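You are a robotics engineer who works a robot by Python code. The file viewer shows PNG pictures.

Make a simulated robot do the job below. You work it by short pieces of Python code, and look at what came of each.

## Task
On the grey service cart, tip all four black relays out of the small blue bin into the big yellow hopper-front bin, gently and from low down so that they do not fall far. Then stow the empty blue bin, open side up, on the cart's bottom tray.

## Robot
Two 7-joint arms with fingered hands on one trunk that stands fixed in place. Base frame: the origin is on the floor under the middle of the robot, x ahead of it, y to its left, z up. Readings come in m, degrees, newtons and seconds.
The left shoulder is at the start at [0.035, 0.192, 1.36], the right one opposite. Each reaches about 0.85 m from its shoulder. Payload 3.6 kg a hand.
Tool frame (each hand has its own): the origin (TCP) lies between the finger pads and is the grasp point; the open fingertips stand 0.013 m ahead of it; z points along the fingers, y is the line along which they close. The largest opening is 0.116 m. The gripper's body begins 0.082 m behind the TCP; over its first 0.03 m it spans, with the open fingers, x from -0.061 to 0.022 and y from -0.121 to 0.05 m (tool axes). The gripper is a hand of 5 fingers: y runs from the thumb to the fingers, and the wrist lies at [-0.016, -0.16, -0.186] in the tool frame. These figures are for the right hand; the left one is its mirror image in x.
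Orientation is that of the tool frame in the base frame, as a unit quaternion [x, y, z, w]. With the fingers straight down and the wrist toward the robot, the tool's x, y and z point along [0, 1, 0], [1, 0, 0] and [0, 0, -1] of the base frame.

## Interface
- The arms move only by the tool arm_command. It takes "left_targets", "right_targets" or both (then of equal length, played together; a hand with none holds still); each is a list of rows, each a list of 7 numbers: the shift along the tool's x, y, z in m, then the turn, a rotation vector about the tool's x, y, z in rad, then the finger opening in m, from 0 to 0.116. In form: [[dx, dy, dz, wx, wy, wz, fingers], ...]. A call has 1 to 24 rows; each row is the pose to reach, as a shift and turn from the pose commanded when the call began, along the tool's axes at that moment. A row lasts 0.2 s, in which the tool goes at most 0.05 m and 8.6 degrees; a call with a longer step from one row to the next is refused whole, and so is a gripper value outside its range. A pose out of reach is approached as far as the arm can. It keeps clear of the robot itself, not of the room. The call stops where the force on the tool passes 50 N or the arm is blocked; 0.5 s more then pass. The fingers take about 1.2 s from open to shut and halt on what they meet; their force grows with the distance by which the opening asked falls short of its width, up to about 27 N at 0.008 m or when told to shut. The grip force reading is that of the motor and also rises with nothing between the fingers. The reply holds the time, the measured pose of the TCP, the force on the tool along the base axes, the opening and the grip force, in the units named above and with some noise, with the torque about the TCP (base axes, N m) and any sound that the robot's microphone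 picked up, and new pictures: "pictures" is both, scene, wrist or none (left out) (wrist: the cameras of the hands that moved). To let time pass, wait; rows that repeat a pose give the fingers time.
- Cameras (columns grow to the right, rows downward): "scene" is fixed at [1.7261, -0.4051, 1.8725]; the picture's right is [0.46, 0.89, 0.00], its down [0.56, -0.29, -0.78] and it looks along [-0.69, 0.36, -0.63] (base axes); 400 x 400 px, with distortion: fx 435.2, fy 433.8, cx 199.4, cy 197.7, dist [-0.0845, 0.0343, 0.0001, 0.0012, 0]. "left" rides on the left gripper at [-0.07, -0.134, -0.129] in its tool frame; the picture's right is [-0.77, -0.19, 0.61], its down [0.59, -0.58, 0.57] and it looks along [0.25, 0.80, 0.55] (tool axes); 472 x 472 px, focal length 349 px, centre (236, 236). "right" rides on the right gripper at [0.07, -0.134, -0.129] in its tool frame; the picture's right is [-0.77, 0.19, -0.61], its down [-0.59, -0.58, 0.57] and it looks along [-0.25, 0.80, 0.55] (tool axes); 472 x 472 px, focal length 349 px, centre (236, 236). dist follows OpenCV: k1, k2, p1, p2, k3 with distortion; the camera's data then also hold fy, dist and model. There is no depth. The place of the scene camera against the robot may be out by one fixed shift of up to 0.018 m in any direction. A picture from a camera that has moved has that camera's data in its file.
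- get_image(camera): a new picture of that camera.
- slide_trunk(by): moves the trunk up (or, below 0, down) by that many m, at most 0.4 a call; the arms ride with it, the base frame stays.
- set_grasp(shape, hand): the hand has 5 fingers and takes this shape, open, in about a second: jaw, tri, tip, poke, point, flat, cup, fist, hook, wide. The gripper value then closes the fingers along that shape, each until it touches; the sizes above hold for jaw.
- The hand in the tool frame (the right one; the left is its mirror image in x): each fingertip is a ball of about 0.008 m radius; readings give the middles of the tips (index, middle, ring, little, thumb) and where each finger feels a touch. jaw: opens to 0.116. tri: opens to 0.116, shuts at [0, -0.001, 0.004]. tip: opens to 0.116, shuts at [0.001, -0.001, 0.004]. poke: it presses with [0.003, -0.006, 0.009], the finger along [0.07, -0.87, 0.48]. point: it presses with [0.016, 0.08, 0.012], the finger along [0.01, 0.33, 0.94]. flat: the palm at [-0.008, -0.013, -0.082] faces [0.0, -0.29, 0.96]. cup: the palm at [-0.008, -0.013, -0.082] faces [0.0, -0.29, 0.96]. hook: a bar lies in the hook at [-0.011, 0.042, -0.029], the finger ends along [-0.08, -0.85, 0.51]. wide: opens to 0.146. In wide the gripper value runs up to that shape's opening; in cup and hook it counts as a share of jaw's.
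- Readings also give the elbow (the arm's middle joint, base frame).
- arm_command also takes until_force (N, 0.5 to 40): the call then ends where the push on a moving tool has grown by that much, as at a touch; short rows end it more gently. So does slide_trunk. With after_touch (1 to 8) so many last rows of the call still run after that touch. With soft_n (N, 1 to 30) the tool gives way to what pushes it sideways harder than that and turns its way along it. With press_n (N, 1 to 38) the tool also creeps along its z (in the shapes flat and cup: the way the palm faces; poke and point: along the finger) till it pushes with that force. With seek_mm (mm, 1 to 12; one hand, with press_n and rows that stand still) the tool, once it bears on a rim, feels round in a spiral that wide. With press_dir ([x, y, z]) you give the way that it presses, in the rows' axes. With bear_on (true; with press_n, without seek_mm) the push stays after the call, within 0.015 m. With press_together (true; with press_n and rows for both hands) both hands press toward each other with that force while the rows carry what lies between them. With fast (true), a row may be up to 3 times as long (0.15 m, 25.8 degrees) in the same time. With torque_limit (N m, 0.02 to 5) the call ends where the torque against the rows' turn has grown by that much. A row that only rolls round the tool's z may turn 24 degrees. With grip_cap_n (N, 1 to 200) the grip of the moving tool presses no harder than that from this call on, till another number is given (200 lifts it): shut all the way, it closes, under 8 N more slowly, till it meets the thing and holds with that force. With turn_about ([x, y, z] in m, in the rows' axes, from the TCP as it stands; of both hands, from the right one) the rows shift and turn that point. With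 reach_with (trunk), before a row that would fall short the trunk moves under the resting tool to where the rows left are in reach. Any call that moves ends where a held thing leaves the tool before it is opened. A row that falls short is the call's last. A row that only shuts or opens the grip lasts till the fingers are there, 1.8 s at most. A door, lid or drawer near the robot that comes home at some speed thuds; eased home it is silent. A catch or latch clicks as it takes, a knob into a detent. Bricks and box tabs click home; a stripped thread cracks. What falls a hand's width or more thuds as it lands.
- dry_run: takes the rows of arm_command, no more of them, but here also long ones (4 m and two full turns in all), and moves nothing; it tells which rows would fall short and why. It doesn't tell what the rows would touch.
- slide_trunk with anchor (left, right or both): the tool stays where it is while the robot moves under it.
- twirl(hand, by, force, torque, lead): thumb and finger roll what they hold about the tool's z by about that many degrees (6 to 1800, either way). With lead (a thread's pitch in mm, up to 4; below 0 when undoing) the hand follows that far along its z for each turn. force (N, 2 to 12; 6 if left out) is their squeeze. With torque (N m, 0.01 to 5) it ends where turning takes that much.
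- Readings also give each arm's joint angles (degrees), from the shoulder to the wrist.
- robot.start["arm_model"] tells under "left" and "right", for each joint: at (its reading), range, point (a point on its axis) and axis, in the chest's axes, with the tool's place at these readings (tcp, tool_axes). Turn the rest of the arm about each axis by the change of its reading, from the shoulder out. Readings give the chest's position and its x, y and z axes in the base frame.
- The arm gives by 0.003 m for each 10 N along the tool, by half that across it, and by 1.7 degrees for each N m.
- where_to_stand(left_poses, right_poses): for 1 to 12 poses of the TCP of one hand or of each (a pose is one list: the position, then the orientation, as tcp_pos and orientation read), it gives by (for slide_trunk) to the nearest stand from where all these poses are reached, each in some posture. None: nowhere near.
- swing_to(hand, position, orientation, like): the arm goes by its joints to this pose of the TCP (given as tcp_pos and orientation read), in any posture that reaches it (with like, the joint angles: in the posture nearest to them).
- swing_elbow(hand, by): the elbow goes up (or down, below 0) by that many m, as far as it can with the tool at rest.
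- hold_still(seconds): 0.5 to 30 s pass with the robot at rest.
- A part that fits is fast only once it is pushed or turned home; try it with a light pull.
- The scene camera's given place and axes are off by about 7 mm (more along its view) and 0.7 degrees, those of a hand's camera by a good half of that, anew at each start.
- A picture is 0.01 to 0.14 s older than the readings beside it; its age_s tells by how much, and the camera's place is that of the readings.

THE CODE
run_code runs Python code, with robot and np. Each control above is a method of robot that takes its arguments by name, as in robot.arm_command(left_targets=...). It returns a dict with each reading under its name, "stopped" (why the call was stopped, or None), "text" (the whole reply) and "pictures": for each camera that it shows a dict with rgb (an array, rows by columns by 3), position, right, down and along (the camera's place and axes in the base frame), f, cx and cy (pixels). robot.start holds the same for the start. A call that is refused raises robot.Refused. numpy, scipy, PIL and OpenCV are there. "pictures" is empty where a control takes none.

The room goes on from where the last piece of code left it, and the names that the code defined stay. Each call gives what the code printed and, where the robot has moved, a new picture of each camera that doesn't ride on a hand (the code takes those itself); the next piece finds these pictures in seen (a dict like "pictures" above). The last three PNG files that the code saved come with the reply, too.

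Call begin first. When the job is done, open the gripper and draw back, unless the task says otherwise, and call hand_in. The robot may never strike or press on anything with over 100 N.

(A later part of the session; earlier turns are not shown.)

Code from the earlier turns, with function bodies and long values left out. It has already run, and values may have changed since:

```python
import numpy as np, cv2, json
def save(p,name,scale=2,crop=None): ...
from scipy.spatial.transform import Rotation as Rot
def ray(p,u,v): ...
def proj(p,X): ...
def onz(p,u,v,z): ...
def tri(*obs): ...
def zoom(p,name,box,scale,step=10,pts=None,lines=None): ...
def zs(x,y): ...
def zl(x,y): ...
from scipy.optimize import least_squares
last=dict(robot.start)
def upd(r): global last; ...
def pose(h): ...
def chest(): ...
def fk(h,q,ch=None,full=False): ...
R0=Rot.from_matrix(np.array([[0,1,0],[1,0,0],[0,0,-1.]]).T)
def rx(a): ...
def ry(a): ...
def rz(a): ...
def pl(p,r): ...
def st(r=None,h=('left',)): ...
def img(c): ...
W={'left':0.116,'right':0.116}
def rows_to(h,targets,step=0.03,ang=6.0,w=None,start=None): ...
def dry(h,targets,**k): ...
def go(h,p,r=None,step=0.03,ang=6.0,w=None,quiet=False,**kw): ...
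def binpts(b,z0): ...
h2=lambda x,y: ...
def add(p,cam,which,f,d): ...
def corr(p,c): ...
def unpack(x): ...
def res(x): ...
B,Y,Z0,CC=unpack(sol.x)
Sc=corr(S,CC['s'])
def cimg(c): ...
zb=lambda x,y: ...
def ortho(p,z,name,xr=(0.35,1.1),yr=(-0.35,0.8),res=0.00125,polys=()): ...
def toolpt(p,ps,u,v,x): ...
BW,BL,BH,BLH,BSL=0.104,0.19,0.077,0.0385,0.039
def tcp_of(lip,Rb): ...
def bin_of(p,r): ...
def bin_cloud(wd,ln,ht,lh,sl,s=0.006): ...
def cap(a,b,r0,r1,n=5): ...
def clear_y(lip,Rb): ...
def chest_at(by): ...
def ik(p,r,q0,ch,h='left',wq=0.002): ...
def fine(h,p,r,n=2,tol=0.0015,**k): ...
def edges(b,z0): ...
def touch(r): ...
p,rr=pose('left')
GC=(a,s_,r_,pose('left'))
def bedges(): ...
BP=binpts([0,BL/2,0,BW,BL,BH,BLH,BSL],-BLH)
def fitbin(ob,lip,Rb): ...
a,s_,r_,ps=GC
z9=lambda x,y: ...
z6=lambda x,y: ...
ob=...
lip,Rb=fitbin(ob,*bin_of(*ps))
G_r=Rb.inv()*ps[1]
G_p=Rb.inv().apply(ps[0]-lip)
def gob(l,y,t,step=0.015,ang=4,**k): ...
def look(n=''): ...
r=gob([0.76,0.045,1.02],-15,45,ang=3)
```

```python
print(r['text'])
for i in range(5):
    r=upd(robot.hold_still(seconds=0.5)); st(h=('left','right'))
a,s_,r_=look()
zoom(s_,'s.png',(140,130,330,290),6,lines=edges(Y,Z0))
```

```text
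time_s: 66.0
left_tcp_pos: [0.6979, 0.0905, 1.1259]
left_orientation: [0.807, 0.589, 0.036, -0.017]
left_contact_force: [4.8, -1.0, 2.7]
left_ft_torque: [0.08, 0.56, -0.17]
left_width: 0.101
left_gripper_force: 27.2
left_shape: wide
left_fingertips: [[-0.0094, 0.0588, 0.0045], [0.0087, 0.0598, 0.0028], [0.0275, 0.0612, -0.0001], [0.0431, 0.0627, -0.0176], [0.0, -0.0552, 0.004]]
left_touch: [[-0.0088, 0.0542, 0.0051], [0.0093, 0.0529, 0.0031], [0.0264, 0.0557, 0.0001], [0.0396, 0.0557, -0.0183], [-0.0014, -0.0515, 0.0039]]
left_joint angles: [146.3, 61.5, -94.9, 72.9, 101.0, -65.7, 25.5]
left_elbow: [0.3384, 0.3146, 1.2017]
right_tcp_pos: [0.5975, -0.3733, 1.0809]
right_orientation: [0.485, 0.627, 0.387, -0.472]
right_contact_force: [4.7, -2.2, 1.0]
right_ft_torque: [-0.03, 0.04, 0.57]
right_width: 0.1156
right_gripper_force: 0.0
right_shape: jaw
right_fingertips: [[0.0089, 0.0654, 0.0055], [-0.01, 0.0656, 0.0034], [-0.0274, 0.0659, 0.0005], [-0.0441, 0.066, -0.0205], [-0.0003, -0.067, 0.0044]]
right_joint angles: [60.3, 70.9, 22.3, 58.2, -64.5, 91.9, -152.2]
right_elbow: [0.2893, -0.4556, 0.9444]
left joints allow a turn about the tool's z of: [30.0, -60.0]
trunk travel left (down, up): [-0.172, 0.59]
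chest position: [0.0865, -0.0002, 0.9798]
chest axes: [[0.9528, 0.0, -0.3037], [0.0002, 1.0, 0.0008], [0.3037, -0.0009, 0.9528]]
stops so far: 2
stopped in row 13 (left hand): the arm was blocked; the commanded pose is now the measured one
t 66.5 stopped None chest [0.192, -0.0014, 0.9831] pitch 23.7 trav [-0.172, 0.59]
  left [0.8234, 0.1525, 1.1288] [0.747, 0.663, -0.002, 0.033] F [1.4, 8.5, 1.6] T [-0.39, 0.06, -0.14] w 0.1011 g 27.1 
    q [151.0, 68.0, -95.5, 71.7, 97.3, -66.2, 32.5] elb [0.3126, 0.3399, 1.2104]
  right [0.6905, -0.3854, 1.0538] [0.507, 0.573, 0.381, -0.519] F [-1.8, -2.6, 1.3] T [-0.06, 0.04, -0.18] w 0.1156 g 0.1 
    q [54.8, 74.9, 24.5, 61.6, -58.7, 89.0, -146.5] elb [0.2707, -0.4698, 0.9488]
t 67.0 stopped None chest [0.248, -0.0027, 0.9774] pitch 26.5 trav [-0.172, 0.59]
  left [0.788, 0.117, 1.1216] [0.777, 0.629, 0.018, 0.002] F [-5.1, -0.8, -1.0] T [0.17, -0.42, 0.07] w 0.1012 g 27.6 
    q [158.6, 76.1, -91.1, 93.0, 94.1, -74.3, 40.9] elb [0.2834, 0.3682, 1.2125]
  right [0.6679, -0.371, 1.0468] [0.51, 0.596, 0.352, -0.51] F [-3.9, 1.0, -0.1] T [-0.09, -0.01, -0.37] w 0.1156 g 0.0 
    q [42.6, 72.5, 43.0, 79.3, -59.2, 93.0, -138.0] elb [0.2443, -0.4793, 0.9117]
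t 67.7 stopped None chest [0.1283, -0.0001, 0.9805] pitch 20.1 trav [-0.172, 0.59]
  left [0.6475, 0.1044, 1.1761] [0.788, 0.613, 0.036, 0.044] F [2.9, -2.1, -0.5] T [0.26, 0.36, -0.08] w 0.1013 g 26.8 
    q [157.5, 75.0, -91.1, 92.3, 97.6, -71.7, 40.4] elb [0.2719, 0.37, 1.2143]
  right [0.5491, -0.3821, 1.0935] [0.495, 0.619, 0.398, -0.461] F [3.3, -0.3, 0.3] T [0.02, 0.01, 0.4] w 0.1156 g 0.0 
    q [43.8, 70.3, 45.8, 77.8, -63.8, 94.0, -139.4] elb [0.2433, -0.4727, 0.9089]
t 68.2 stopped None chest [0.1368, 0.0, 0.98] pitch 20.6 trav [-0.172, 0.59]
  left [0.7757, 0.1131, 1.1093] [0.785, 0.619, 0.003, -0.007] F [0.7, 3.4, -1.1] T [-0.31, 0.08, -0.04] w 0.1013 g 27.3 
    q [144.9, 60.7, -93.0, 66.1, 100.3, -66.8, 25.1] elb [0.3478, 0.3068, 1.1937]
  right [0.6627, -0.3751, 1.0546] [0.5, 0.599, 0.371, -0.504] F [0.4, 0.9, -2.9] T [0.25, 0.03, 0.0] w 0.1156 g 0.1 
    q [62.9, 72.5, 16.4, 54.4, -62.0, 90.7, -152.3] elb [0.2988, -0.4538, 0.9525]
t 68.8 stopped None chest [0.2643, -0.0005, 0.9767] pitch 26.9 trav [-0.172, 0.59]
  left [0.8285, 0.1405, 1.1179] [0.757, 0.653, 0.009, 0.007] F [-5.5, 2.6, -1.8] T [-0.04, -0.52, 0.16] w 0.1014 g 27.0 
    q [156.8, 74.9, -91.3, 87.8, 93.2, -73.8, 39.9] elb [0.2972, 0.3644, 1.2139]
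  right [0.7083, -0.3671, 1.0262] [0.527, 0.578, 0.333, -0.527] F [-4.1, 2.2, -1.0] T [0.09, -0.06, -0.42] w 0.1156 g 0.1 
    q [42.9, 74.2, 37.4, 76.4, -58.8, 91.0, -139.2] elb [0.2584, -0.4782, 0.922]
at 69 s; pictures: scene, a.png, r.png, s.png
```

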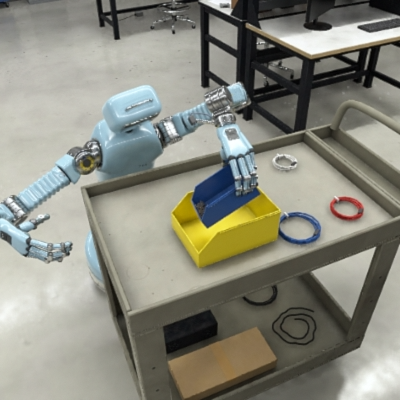

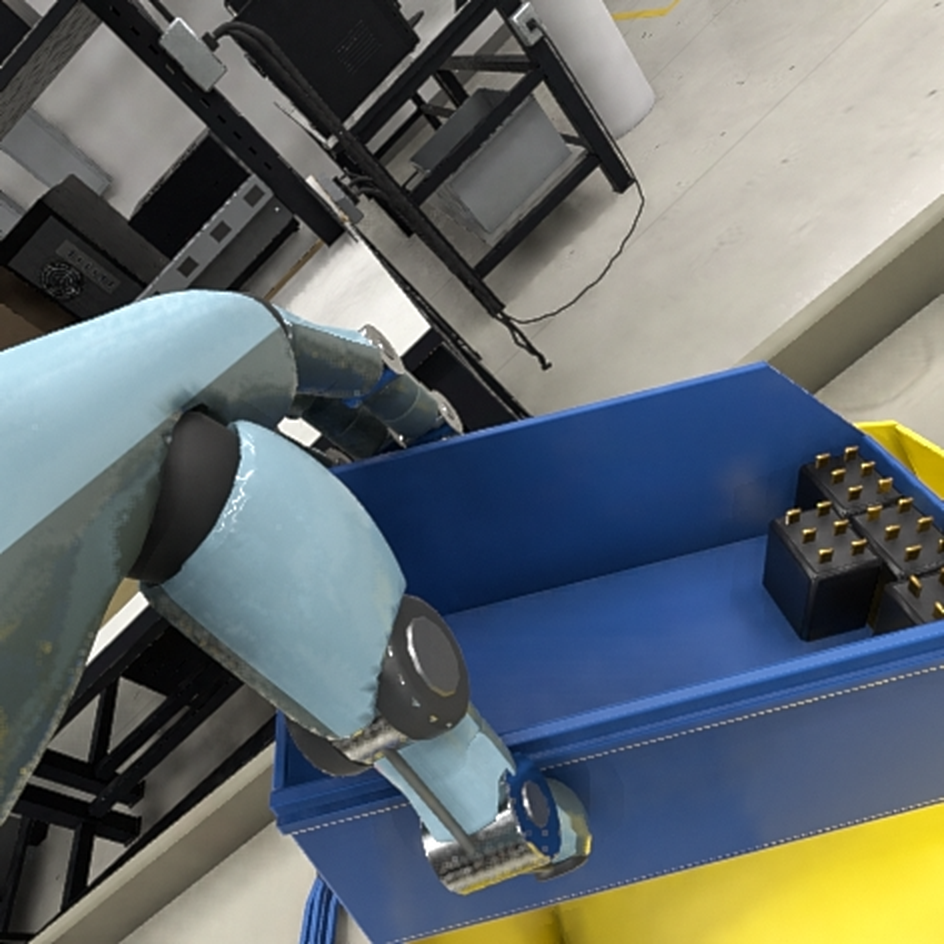

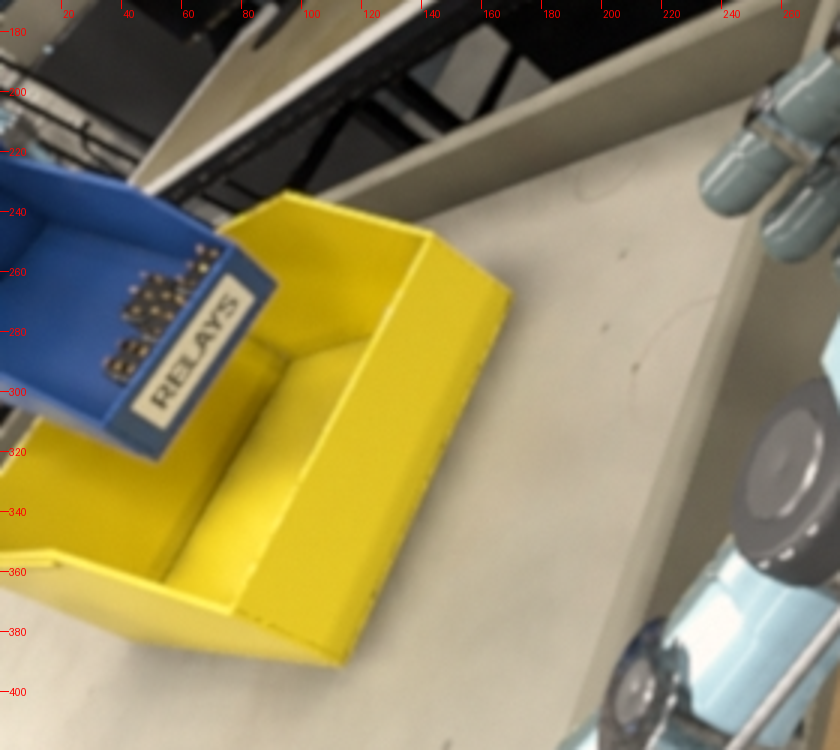

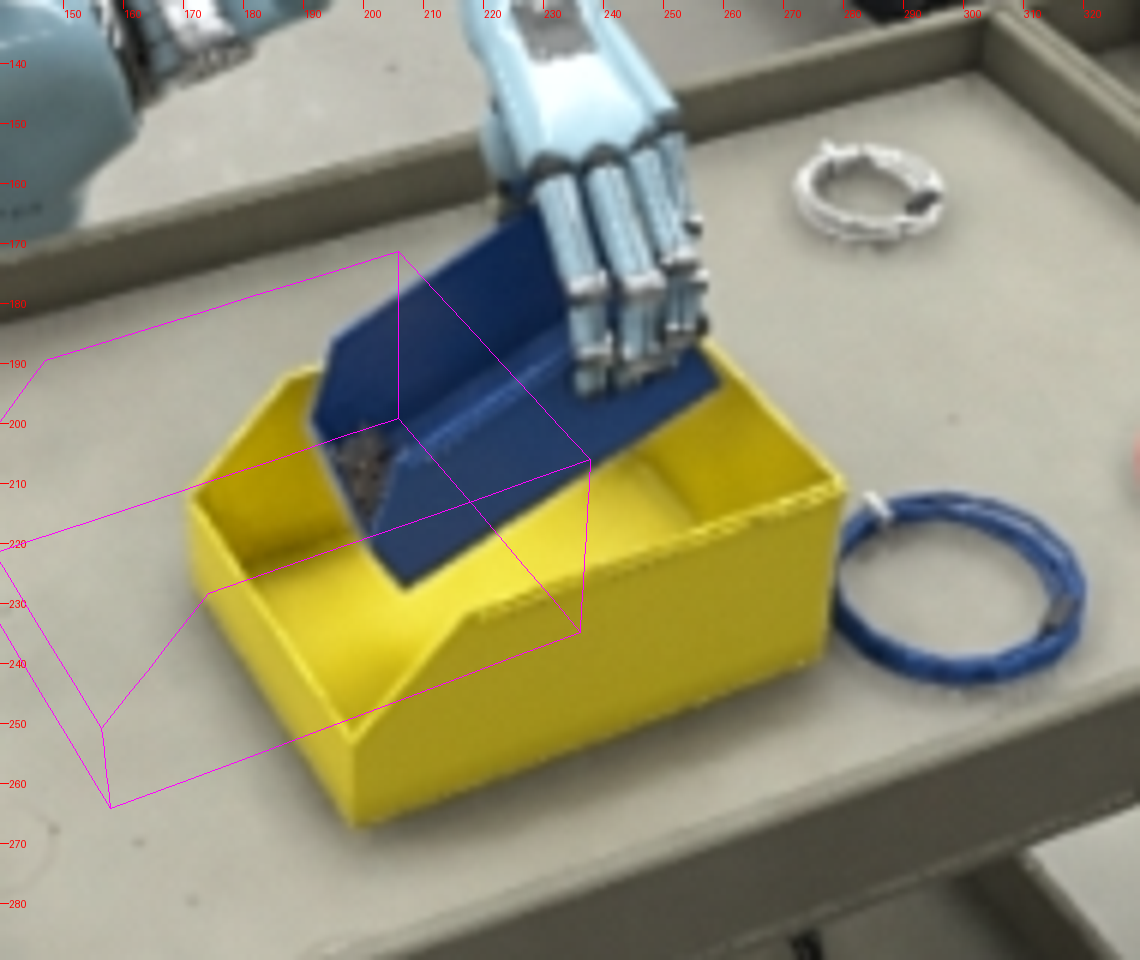

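```python
def watch(n=6):
    o=[]
    for i in range(n):
        r=upd(robot.hold_still(seconds=0.5)); o.append([r['time_s'],r['chest position'][0],r['chest position'][2]]+r['left_tcp_pos']+r['right_tcp_pos'])
    o=np.array(o); print(o); return o
def shift(dl,dr,n):
    kw={}
    for h,d in (('left',dl),('right',dr)):
        if d is not None:
            v=pose(h)[1].inv().apply(d)
            kw[h+'_targets']=[[float(x) for x in v*(i+1)/n]+[0,0,0,W[h]] for i in range(n)]
    return upd(robot.arm_command(**kw))
r=upd(robot.slide_trunk(by=0.12)); st(h=('left','right'))
r=shift([-0.15,0.03,0.0],[-0.2,0,0],8); st(h=('left','right'))
o=watch(8)
_=look()
```

```text
t 70.8 stopped None chest [0.2273, -0.0074, 1.1034] pitch 18.2 trav [-0.292, 0.47]
  left [0.7883, 0.1438, 1.2177] [0.744, 0.666, -0.054, -0.006] F [-2.1, -0.5, -5.8] T [0.27, -0.41, 0.21] w 0.1012 g 26.7 
    q [110.5, 63.3, -33.9, 86.5, 72.5, -101.3, 39.0] elb [0.3407, 0.3529, 1.2445]
  right [0.6838, -0.3808, 1.1365] [0.562, 0.551, 0.328, -0.523] F [-4.1, 2.3, -5.2] T [0.26, -0.08, -0.53] w 0.1156 g 0.1 
    q [34.0, 75.8, 29.1, 76.7, -57.2, 85.7, -140.0] elb [0.1841, -0.4904, 1.0594]
t 75.4 stopped stopped in row 8 (left hand): the arm was blocked; the commanded pose is now the measured one chest [0.1484, -0.001, 1.0988] pitch 14.8 trav [-0.288, 0.474]
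  left [0.6237, 0.1383, 1.2037] [0.805, 0.591, 0.041, -0.011] F [-4.3, 0.2, -3.6] T [0.03, -0.53, 0.11] w 0.1011 g 26.7 
    q [102.9, 72.9, -30.7, 111.6, 80.8, -97.1, 41.3] elb [0.2962, 0.402, 1.2189]
  right [0.4527, -0.3951, 1.1969] [0.491, 0.647, 0.416, -0.41] F [-5.4, 0.4, -0.8] T [0.03, -0.01, -0.61] w 0.1156 g 0.0 
    q [-3.1, 69.7, 68.8, 93.5, -41.6, 83.8, -149.4] elb [0.0637, -0.4969, 1.0095]
[[76.      0.2103  1.0982  0.5751  0.1427  1.2259  0.4154 -0.3809  1.1867]
 [76.5     0.0236  1.1022  0.4025  0.1091  1.2474  0.2215 -0.407   1.2775]
 [77.      0.1267  1.0989  0.6184  0.1396  1.207   0.4475 -0.3934  1.199 ]
 [77.5     0.231   1.0975  0.5964  0.1551  1.2279  0.4502 -0.374   1.1809]
 [78.      0.0557  1.0965  0.3909  0.1089  1.2578  0.2222 -0.4064  1.2511]
 [78.5     0.0779  1.0937  0.5951  0.141   1.2011  0.4266 -0.3915  1.1952]
 [79.      0.2517  1.0956  0.6464  0.1604  1.2239  0.4912 -0.3768  1.1597]
 [79.5     0.1272  1.0996  0.4337  0.1084  1.2556  0.2525 -0.4128  1.2246]]
at 80 s; pictures: scene, a.png, s.png, r.png
```

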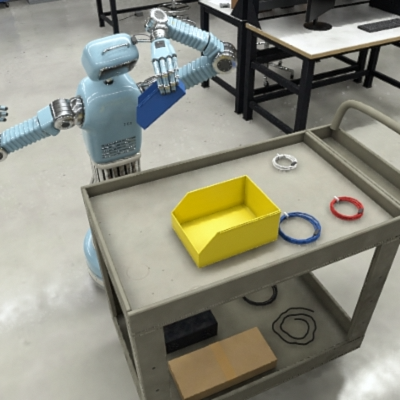

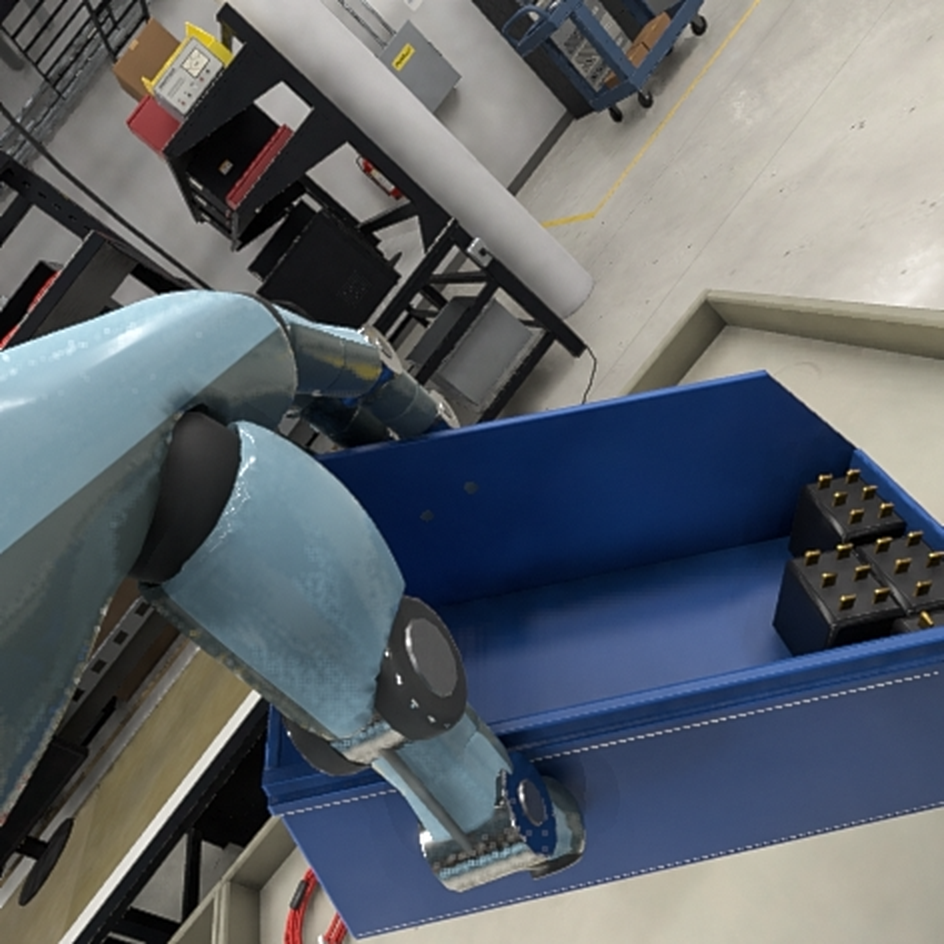

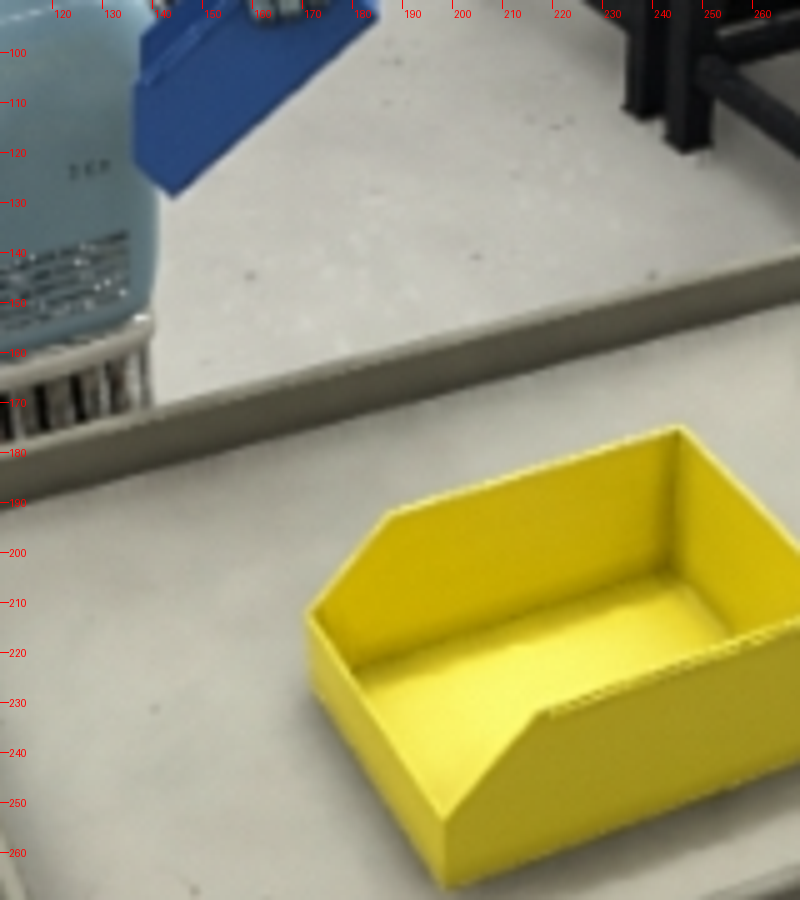

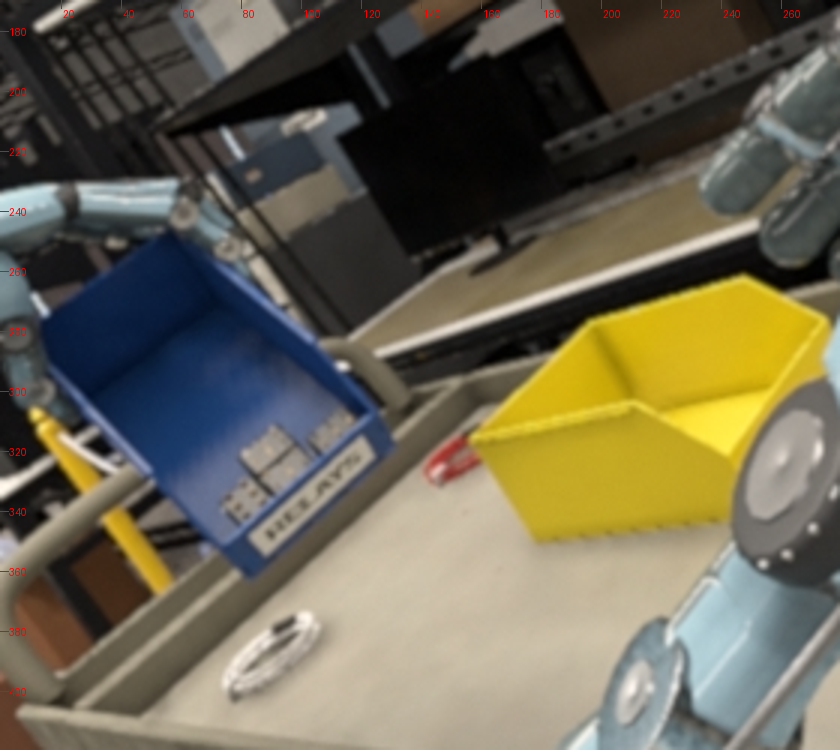

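```python
chm=(np.array([0.09,0,1.098]),ry(11.5).as_matrix())
q0=np.array(last['right_joint angles']); 
q1=np.array([0,25,20,30,-40,10,-120.])
path=[fk('right',q0+(q1-q0)*s,chm,full=True) for s in np.linspace(0,1,6)]
for p,Rm,pts in path: print(p,pts[3],pts[5])
ok=all((p[1]<-0.36 or p[0]<0.25 or p[2]>1.1) for p,_,_ in path)
if ok:
    try:
        r=upd(robot.swing_to(hand='right',position=[float(x) for x in path[-1][0]],orientation=[float(x) for x in Rot.from_matrix(path[-1][1]).as_quat()],like=[float(x) for x in q1])); st(h=('left','right'))
    except robot.Refused as e: print('refused',e)
    o=watch(12)
```

```text
[ 0.2115 -0.4047  1.2314] [ 0.0238 -0.4719  0.9789] [ 0.0733 -0.6085  1.2293]
[ 0.2877 -0.5364  1.2155] [ 0.0305 -0.4551  0.9414] [ 0.1165 -0.6763  1.1071]
[ 0.3599 -0.6719  1.0854] [ 0.0403 -0.4329  0.9048] [ 0.1512 -0.6951  0.9567]
[ 0.3963 -0.7404  0.859 ] [ 0.0524 -0.405   0.8707] [ 0.1701 -0.6606  0.8032]
[ 0.3693 -0.7098  0.6064] [ 0.0662 -0.3717  0.8406] [ 0.1685 -0.5826  0.6708]
[ 0.2738 -0.609   0.4082] [ 0.0807 -0.3336  0.8157] [ 0.1458 -0.482   0.5759]
t 82.8 stopped None chest [0.2117, -0.0008, 1.0999] pitch 17.6 trav [-0.288, 0.474]
  left [0.4821, 0.1478, 1.2389] [0.8, 0.595, 0.076, 0.012] F [0.3, 0.1, -3.3] T [0.11, -0.01, 0.07] w 0.1012 g 27.0 
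    q [124.8, 88.0, -17.6, 133.0, 112.3, -111.2, 65.6] elb [0.2228, 0.4383, 1.2725]
  right [0.2353, -0.6047, 0.4099] [0.413, -0.605, 0.617, -0.289] F [-1.4, -0.3, -0.7] T [-0.05, -0.13, 0.07] w 0.1157 g 0.1 
    q [-4.8, 24.0, 28.6, 23.3, -30.5, 28.3, -134.9] elb [0.0227, -0.325, 0.82]
[[83.3    -0.0505  1.1086  0.4168  0.1081  1.2747  0.2293 -0.6055  0.4305]
 [83.8     0.2014  1.0984  0.6672  0.1337  1.1864  0.3523 -0.619   0.4074]
 [84.3     0.244   1.0972  0.5602  0.1464  1.2345  0.2877 -0.6073  0.4112]
 [84.8    -0.0151  1.1036  0.3636  0.1053  1.2668  0.2184 -0.6038  0.4241]
 [85.3     0.1406  1.0999  0.6414  0.1339  1.1991  0.3619 -0.6232  0.4189]
 [85.8     0.2371  1.0988  0.5918  0.1303  1.2317  0.292  -0.6106  0.4057]
 [86.4     0.0198  1.0975  0.3603  0.1073  1.2583  0.2121 -0.6048  0.4096]
 [86.9     0.1204  1.0983  0.6229  0.1345  1.2021  0.3059 -0.5979  0.3909]
 [87.4     0.2253  1.0969  0.5994  0.1429  1.2345  0.2984 -0.6088  0.4067]
 [87.9     0.0247  1.0972  0.3807  0.1074  1.2514  0.2224 -0.6042  0.4106]
 [88.4     0.1254  1.0977  0.6189  0.1358  1.2064  0.3112 -0.6079  0.3975]
 [88.9     0.2088  1.0972  0.5837  0.1444  1.2287  0.2954 -0.6062  0.4085]]
at 89 s; pictures: scene
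```

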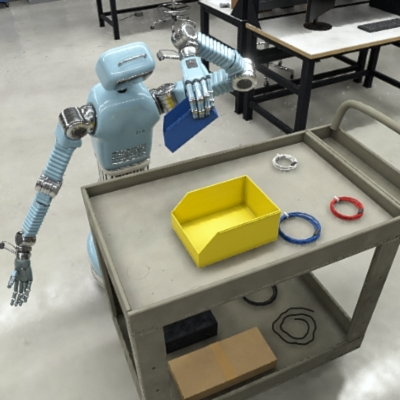

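```python
def fitosc(o):
    best=None
    for T in np.arange(1.1,2.3,0.01):
        w=2*np.pi/T; t=o[:,0]-o[0,0]; A=np.stack([np.ones_like(t),np.cos(w*t),np.sin(w*t)],1)
        c,*_=np.linalg.lstsq(A,o[:,1],rcond=None); e=np.std(A@c-o[:,1])
        if best is None or e<best[0]: best=(e,T,c)
    return 't %.1f rms %.4f T %.2f mean %.3f amp %.4f'%(o[0,0],best[0],best[1],best[2][0],np.hypot(*best[2][1:]))
def watch(n=8,show=False):
    o=[]
    for i in range(n):
        r=upd(robot.hold_still(seconds=0.5)); o.append([r['time_s'],r['chest position'][0],r['chest position'][2]]+r['left_tcp_pos']+r['right_tcp_pos'])
    o=np.array(o)
    if show: print(o)
    print(fitosc(o),'left',o[:,3:6].mean(0),np.ptp(o[:,3:6],axis=0)); return o
for i in range(4): o=watch(8)
st(h=('left','right')); touch(last)
save(cimg('left'),'a.png')
```

```text
t 89.4 rms 0.0102 T 1.56 mean 0.111 amp 0.0894 left [0.5254 0.1293 1.2327] [0.2117 0.0462 0.0493]
t 93.5 rms 0.0099 T 2.12 mean 0.058 amp 0.0100 left [0.5367 0.1384 1.2346] [0.0599 0.0057 0.016 ]
t 97.6 rms 0.0007 T 1.20 mean 0.052 amp 0.0008 left [0.5415 0.1381 1.2337] [0.0023 0.0053 0.002 ]
t 101.7 rms 0.0000 T 1.11 mean 0.053 amp 0.0000 left [0.5424 0.1387 1.2339] [0.     0.0001 0.    ]
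t 105.2 stopped None chest [0.0529, 0.0137, 1.0901] pitch 10.3 trav [-0.282, 0.48]
  left [0.5424, 0.1387, 1.2339] [0.804, 0.59, 0.066, 0.009] F [-0.6, 0.7, -2.4] T [0.16, -0.04, 0.03] w 0.1013 g 27.5 
    q [106.9, 70.0, -36.6, 106.5, 79.5, -95.1, 40.4] elb [0.3086, 0.4028, 1.2211]
  right [0.2838, -0.6226, 0.4136] [0.403, -0.604, 0.623, -0.29] F [-0.2, -0.2, -0.3] T [0.01, 0.01, -0.01] w 0.1157 g 0.0 
    q [13.3, 26.8, 62.0, 13.8, -87.1, 19.9, -115.8] elb [0.1135, -0.3354, 0.8194]
['left_touch: [[-0.0085, 0.0551, 0.0051], [0.0089, 0.0557, 0.0037], [0.0279, 0.0586, 0.0014], [0.0421, 0.0589, -0.0138], [-0.0006, -0.0481, -0.0332]]']
[[-0.009, 0.0595, 0.0057], [0.0087, 0.0606, 0.0038], [0.0278, 0.064, 0.0011], [0.0454, 0.0618, -0.0156], [0.0003, -0.0553, 0.003]]
at 105 s; pictures: scene, a.png
```

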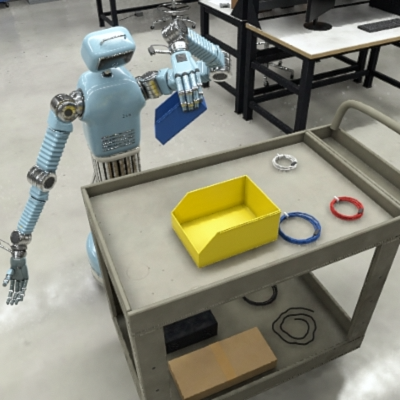

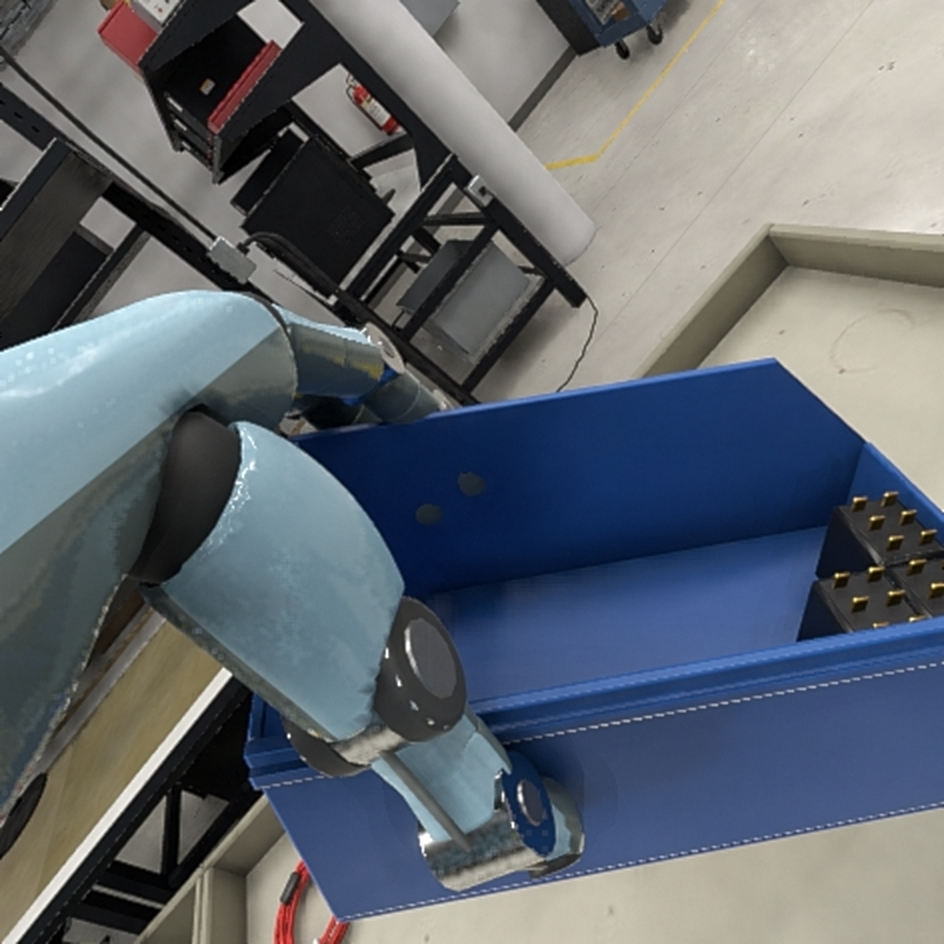

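```python
print(last['chest axes'])
q0=np.array(last['right_joint angles']); q1=np.array([-40,22,20,25,-40,10,-120.])
p,Rm,pts=fk('right',q1,full=True); print(p,pts[3],pts[5])
print(dry('right',[(p,Rot.from_matrix(Rm))]))
a=cimg('left'); s_=cimg('scene')
print('cart corner seen',h2(770,226),'expected',proj(a,[1.0187,-0.2719,0.9314]))
pp,rr=pose('left'); 
zoom(s_,'s.png',(160,160,330,280),7)
zoom(s_,'b.png',(70,30,250,300),4,pts=pp+rr.apply(np.array(last['left_fingertips'])),lines=bedges())
```

```text
[[0.9839, 0.0, -0.1786], [0.0, 1.0, 0.0001], [0.1786, -0.0001, 0.9839]]
[-0.3497 -0.5524  0.4812] [-0.1567 -0.2875  0.8958] [-0.3018 -0.4185  0.6823]
every row is in reach
right fingertips at the last pose, as now bent (base frame): [[-0.411, -0.575, 0.454], [-0.403, -0.561, 0.444], [-0.397, -0.545, 0.437], [-0.398, -0.519, 0.44], [-0.303, -0.572, 0.532]]
cart corner seen (384.5, 112.5) expected [[385.2572 111.2881]]
at 105 s; pictures: scene, s.png, b.png
```

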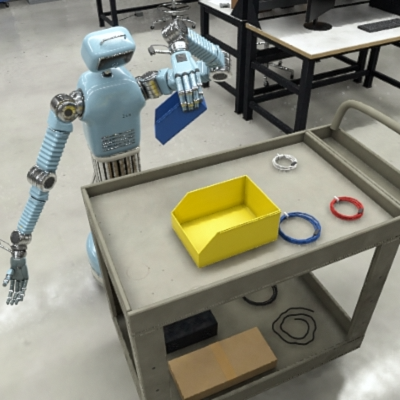

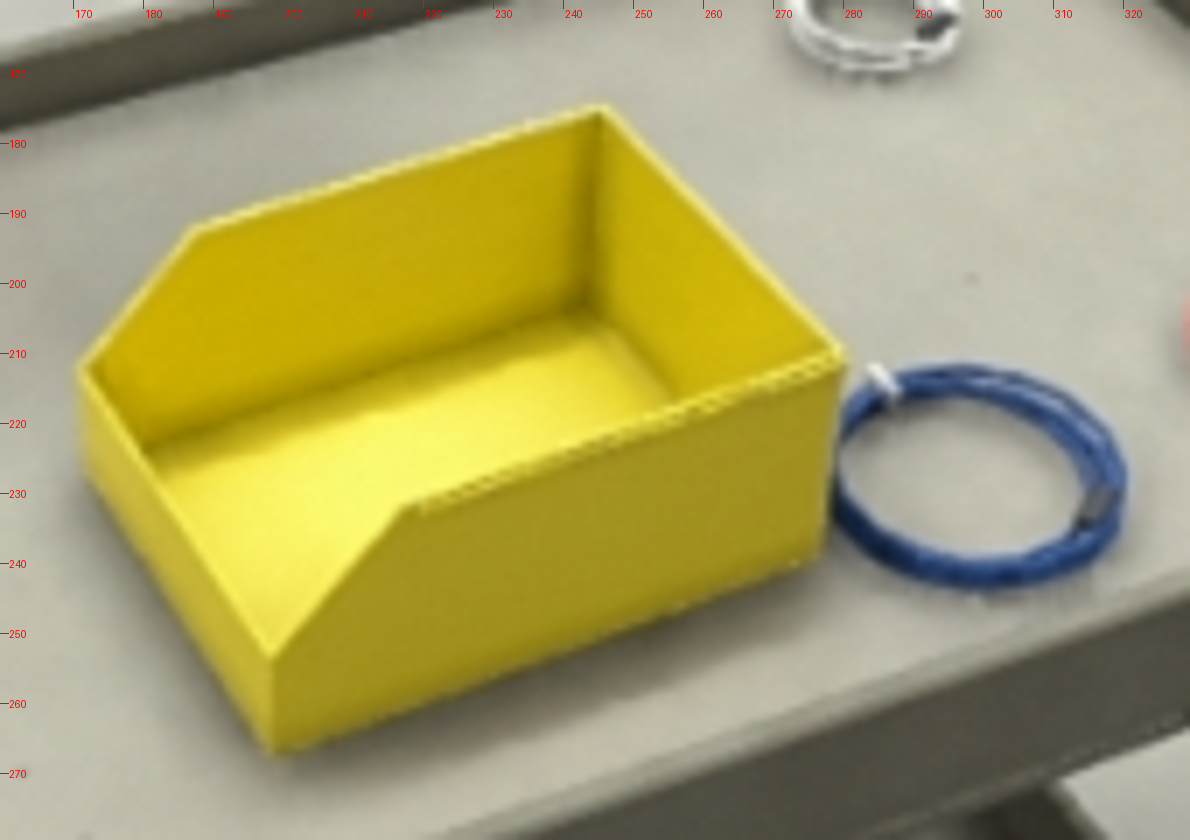

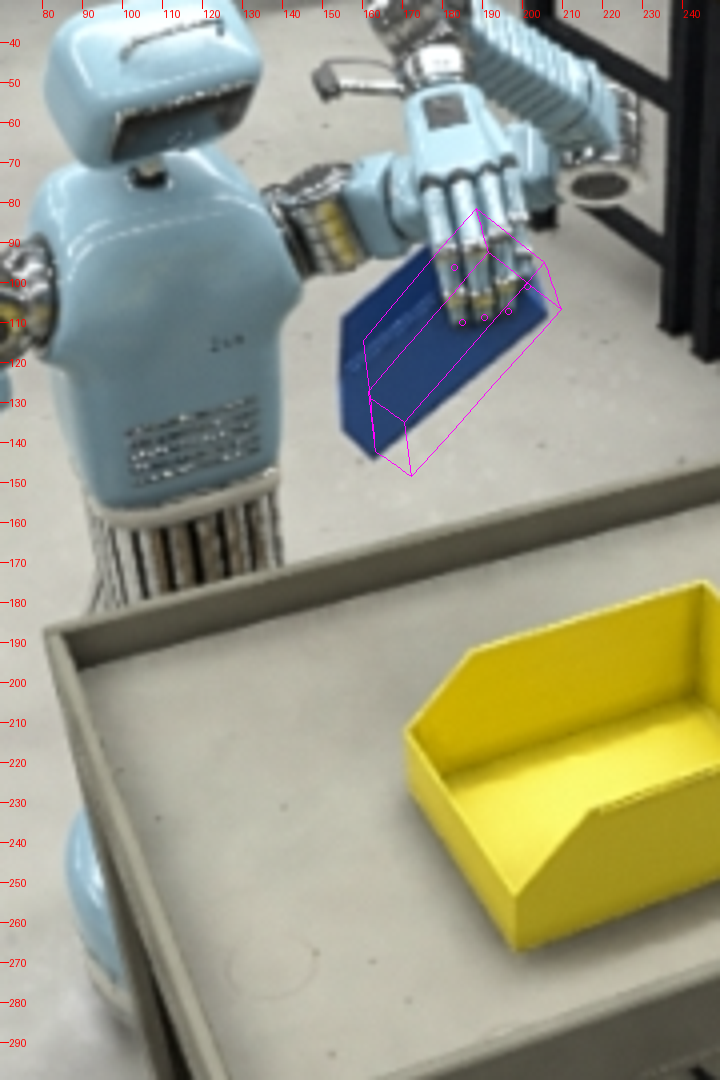

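```python
def fitflat(b,ob):
    def f(x):
        d=binpts(np.r_[x,b[3:]],Z0); return np.concatenate([proj(p,d[k])[0]-uv for p,k,uv in ob])
    s=least_squares(f,b[:3],loss='soft_l1'); print(s.x,'rms',s.fun.std()); return np.r_[s.x,b[3:]]
z7=lambda x,y:(160+x/7-.5,160+y/7-.5)
Y1=fitflat(Y,[(s_,'bt_near',z7(604,102)),(s_,'bt_far',z7(846,353)),(s_,'bb_far',z7(820,556)),(s_,'sl_near',z7(197,230)),(s_,'lip_near',z7(79,368)),(s_,'lip_far',z7(272,660)),(s_,'fb_far',z7(273,757)),(s_,'sl_far',z7(408,508))])
print('yellow moved',Y1[:3]-Y[:3])
z4=lambda x,y:(70+x/4-.5,30+y/4-.5)
ob=[(a,'sl_far',h2(775,358)),(a,'lip_far',h2(867,443)),(a,'bb_near',h2(340,921)),(a,'bt_near',h2(245,755)),
(s_,'fb_far',z4(374,461)),(s_,'bb_far',z4(548,312)),(s_,'lip_far',z4(341,431)),(s_,'sl_near',z4(341,318))]
ps=pose('left'); lip,Rb=fitbin(ob,*bin_of(*ps))
G_r=Rb.inv()*ps[1]; G_p=Rb.inv().apply(ps[0]-lip); print(G_p,(G_r*R0.inv()).as_euler('xyz',degrees=True),lip,Rb.as_euler('xyz',degrees=True))
r=go('right',p,Rot.from_matrix(Rm),step=0.02,ang=4); o=watch(6); st(h=('left','right'))
```

```text
[ 0.8251  0.1303 -1.6322] rms 0.27859281490021814
yellow moved [ 0.0742  0.1085 -1.7748]
dx [-0.009  -0.0241  0.0258] drot [-9.4847  0.8451 -0.7447] rms 0.6573681256071966
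[-0.0027  0.1416  0.0062] [-32.7768   0.2193   3.4814] [0.5123 0.0357 1.1412] [ 38.5093  -3.3135 -20.5833]
t 112.9 stopped None chest [0.0528, 0.0138, 1.0899] pitch 10.3 trav [-0.282, 0.48]
  right [-0.3505, -0.5549, 0.4821] [-0.519, 0.719, -0.462, -0.021] F [0.1, 0.4, -0.7] T [0.02, 0.01, 0.0] w 0.1157 g 0.0 
    q [-34.8, 16.9, 58.2, 22.8, -87.7, 18.6, -110.4] elb [-0.1441, -0.2742, 0.8799]
   err 0.0028 0.5
t 113.4 rms 0.0005 T 2.01 mean 0.053 amp 0.0011 left [0.5418 0.1393 1.2339] [0.0022 0.0021 0.0009]
t 115.9 stopped None chest [0.0532, 0.0145, 1.0911] pitch 10.2 trav [-0.282, 0.481]
  left [0.5417, 0.1392, 1.2336] [0.804, 0.59, 0.066, 0.009] F [0.2, 0.0, -3.8] T [0.1, -0.01, 0.0] w 0.1013 g 27.0 
    q [106.8, 69.9, -36.6, 106.6, 79.5, -95.1, 40.5] elb [0.3071, 0.403, 1.22]
  right [-0.304, -0.5815, 0.4647] [-0.503, 0.722, -0.474, 0.002] F [0.0, 0.0, 1.0] T [0.0, 0.02, 0.02] w 0.1157 g 0.0 
    q [-29.9, 21.2, 58.6, 18.1, -89.0, 19.8, -108.3] elb [-0.1201, -0.3035, 0.8718]
at 116 s; pictures: scene
```

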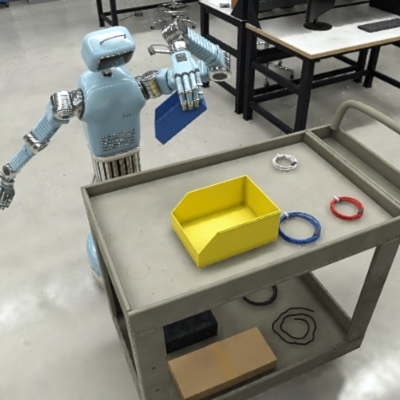

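```python
class Trouble(Exception): pass
def cx_nom():
    by=-0.55-last['trunk travel left (down, up)'][0]
    return chest_at(by)[0][0]
def sway(): return last['chest position'][0]-cx_nom()
def mv(h,p,r=None,v=0.06,wv=18,w=None,quiet=False,allow=False,**kw):
    "eased straight move; v m/s and wv deg/s are mean speeds"
    p=np.array(p,float)
    if r is None: r=pose(h)[1]
    if w is not None: W[h]=w
    for it in range(12):
        p0,r0=pose(h); dv=(r0.inv()*r).as_rotvec()
        T=max(np.linalg.norm(p-p0)/v,np.degrees(np.linalg.norm(dv))/wv,0.4)
        k=int(np.ceil(T/4.8)); n=max(2,int(np.ceil(T/k/0.2-1e-6))); n=min(n,24)
        rows=[]
        for i in range(1,n+1):
            u=i/n; s=(0.35*u+0.65*(1-np.cos(np.pi*u))/2)/k
            rows.append([float(x) for x in list(r0.inv().apply((p-p0)*s))+list(dv*s)]+[W[h]])
        res=upd(robot.arm_command(**{h+'_targets':rows},**kw))
        snd=[l for l in res['text'].split('\n') if 'sound' in l.lower() or 'heard' in l.lower()]
        if snd: print(snd)
        pp,rr=pose(h); e=np.linalg.norm(pp-(p0+(p-p0)/k))
        if res['stopped'] and allow: st(res,(h,)); return res
        if res['stopped'] or abs(sway())>0.008 or e>0.012:
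            st(res,(h,)); print(res['text'].split('\n')[-1]); raise Trouble('stopped %s sway %.4f err %.4f'%(res['stopped'],sway(),e))
        if k==1: break
    if not quiet: print('t',res['time_s'],h,pp,'err %.4f'%e,'sway %.4f'%sway(),'F',res[h+'_contact_force'],'q',res[h+'_joint angles'],'elb',res[h+'_elbow'])
    return res
def mvb(l,y,t,**k):
    r=mv('left',*tcp_of(l,rz(y)*rx(t)),**k)
    lip,Rb=bin_of(*pose('left')); print('   lip',lip,'eul',Rb.as_euler('xyz',degrees=True).round(1)); return r
print('white coil',onz(s_,284.5,161.5,0.89),'blue coil',onz(s_,299,227.5,0.89),onz(Sc,299,227,0.89),'sway',sway())
print(dry('left',[tcp_of([0.56,0.20,1.12],rx(10)),tcp_of([0.585,0.245,1.02],rx(0)),tcp_of([0.585,0.245,0.923],rx(0))]))
mvb([0.56,0.20,1.12],0,10); mvb([0.585,0.245,1.0],0,0)
st(h=('left','right')); touch(last)
a=cimg('left'); s_=cimg('scene'); zoom(a,'a.png',(0,0,472,472),2,step=50,lines=bedges()); zoom(s_,'s.png',(190,80,310,200),8,lines=bedges())
```

```text
white coil [0.5845 0.5525 0.89  ] blue coil [0.929 0.362 0.89 ] [0.9271 0.3635 0.89  ] sway -0.0009413928571428767
every row is in reach
left fingertips at the last pose, as now bent (base frame): [[0.645, 0.381, 0.929], [0.644, 0.396, 0.92], [0.647, 0.414, 0.912], [0.645, 0.438, 0.917], [0.531, 0.383, 0.925]]
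t 120.9 left [0.5608 0.3376 1.1515] err 0.0037 sway 0.0003 F [-0.6, -0.6, -2.6] q [65.0, 103.6, -24.4, 100.0, 103.5, -63.3, 38.5] elb [0.1501, 0.4978, 1.1873]
   lip [0.5633 0.1993 1.1204] eul [10.2  0.4  0. ]
t 124.0 left [0.5836 0.3886 1.0038] err 0.0033 sway 0.0004 F [-0.9, 0.9, -3.1] q [43.2, 108.6, -38.5, 97.1, 132.8, -30.0, 9.9] elb [0.1267, 0.5024, 1.1829]
   lip [0.5864 0.247  0.9976] eul [-0.  -0.1  0. ]
t 124.0 stopped None chest [0.0545, 0.0141, 1.0894] pitch 10.3 trav [-0.282, 0.481]
  left [0.5836, 0.3886, 1.0038] [0.657, 0.699, -0.194, 0.205] F [-0.9, 0.9, -3.1] T [0.19, -0.02, 0.02] w 0.1013 g 26.6 
    q [43.2, 108.6, -38.5, 97.1, 132.8, -30.0, 9.9] elb [0.1267, 0.5024, 1.1829]
  right [-0.3041, -0.5814, 0.4649] [-0.503, 0.722, -0.474, 0.002] F [0.1, -0.7, 0.0] T [-0.03, 0.01, -0.01] w 0.1157 g 0.1 
    q [-30.6, 20.6, 57.2, 20.0, -90.4, 19.6, -105.3] elb [-0.1229, -0.3021, 0.8672]
['left_touch: [[-0.0093, 0.0545, 0.0061], [0.0101, 0.056, 0.0037], [0.0274, 0.0572, 0.0016], [0.0427, 0.0588, -0.0148], [0.0005, -0.0503, 0.0042]]']
[[-0.0089, 0.0584, 0.0057], [0.0093, 0.0577, 0.0036], [0.0276, 0.0625, 0.0013], [0.0454, 0.0618, -0.0156], [0.0013, -0.0546, 0.0033]]
at 124 s; pictures: scene, a.png, s.png
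```

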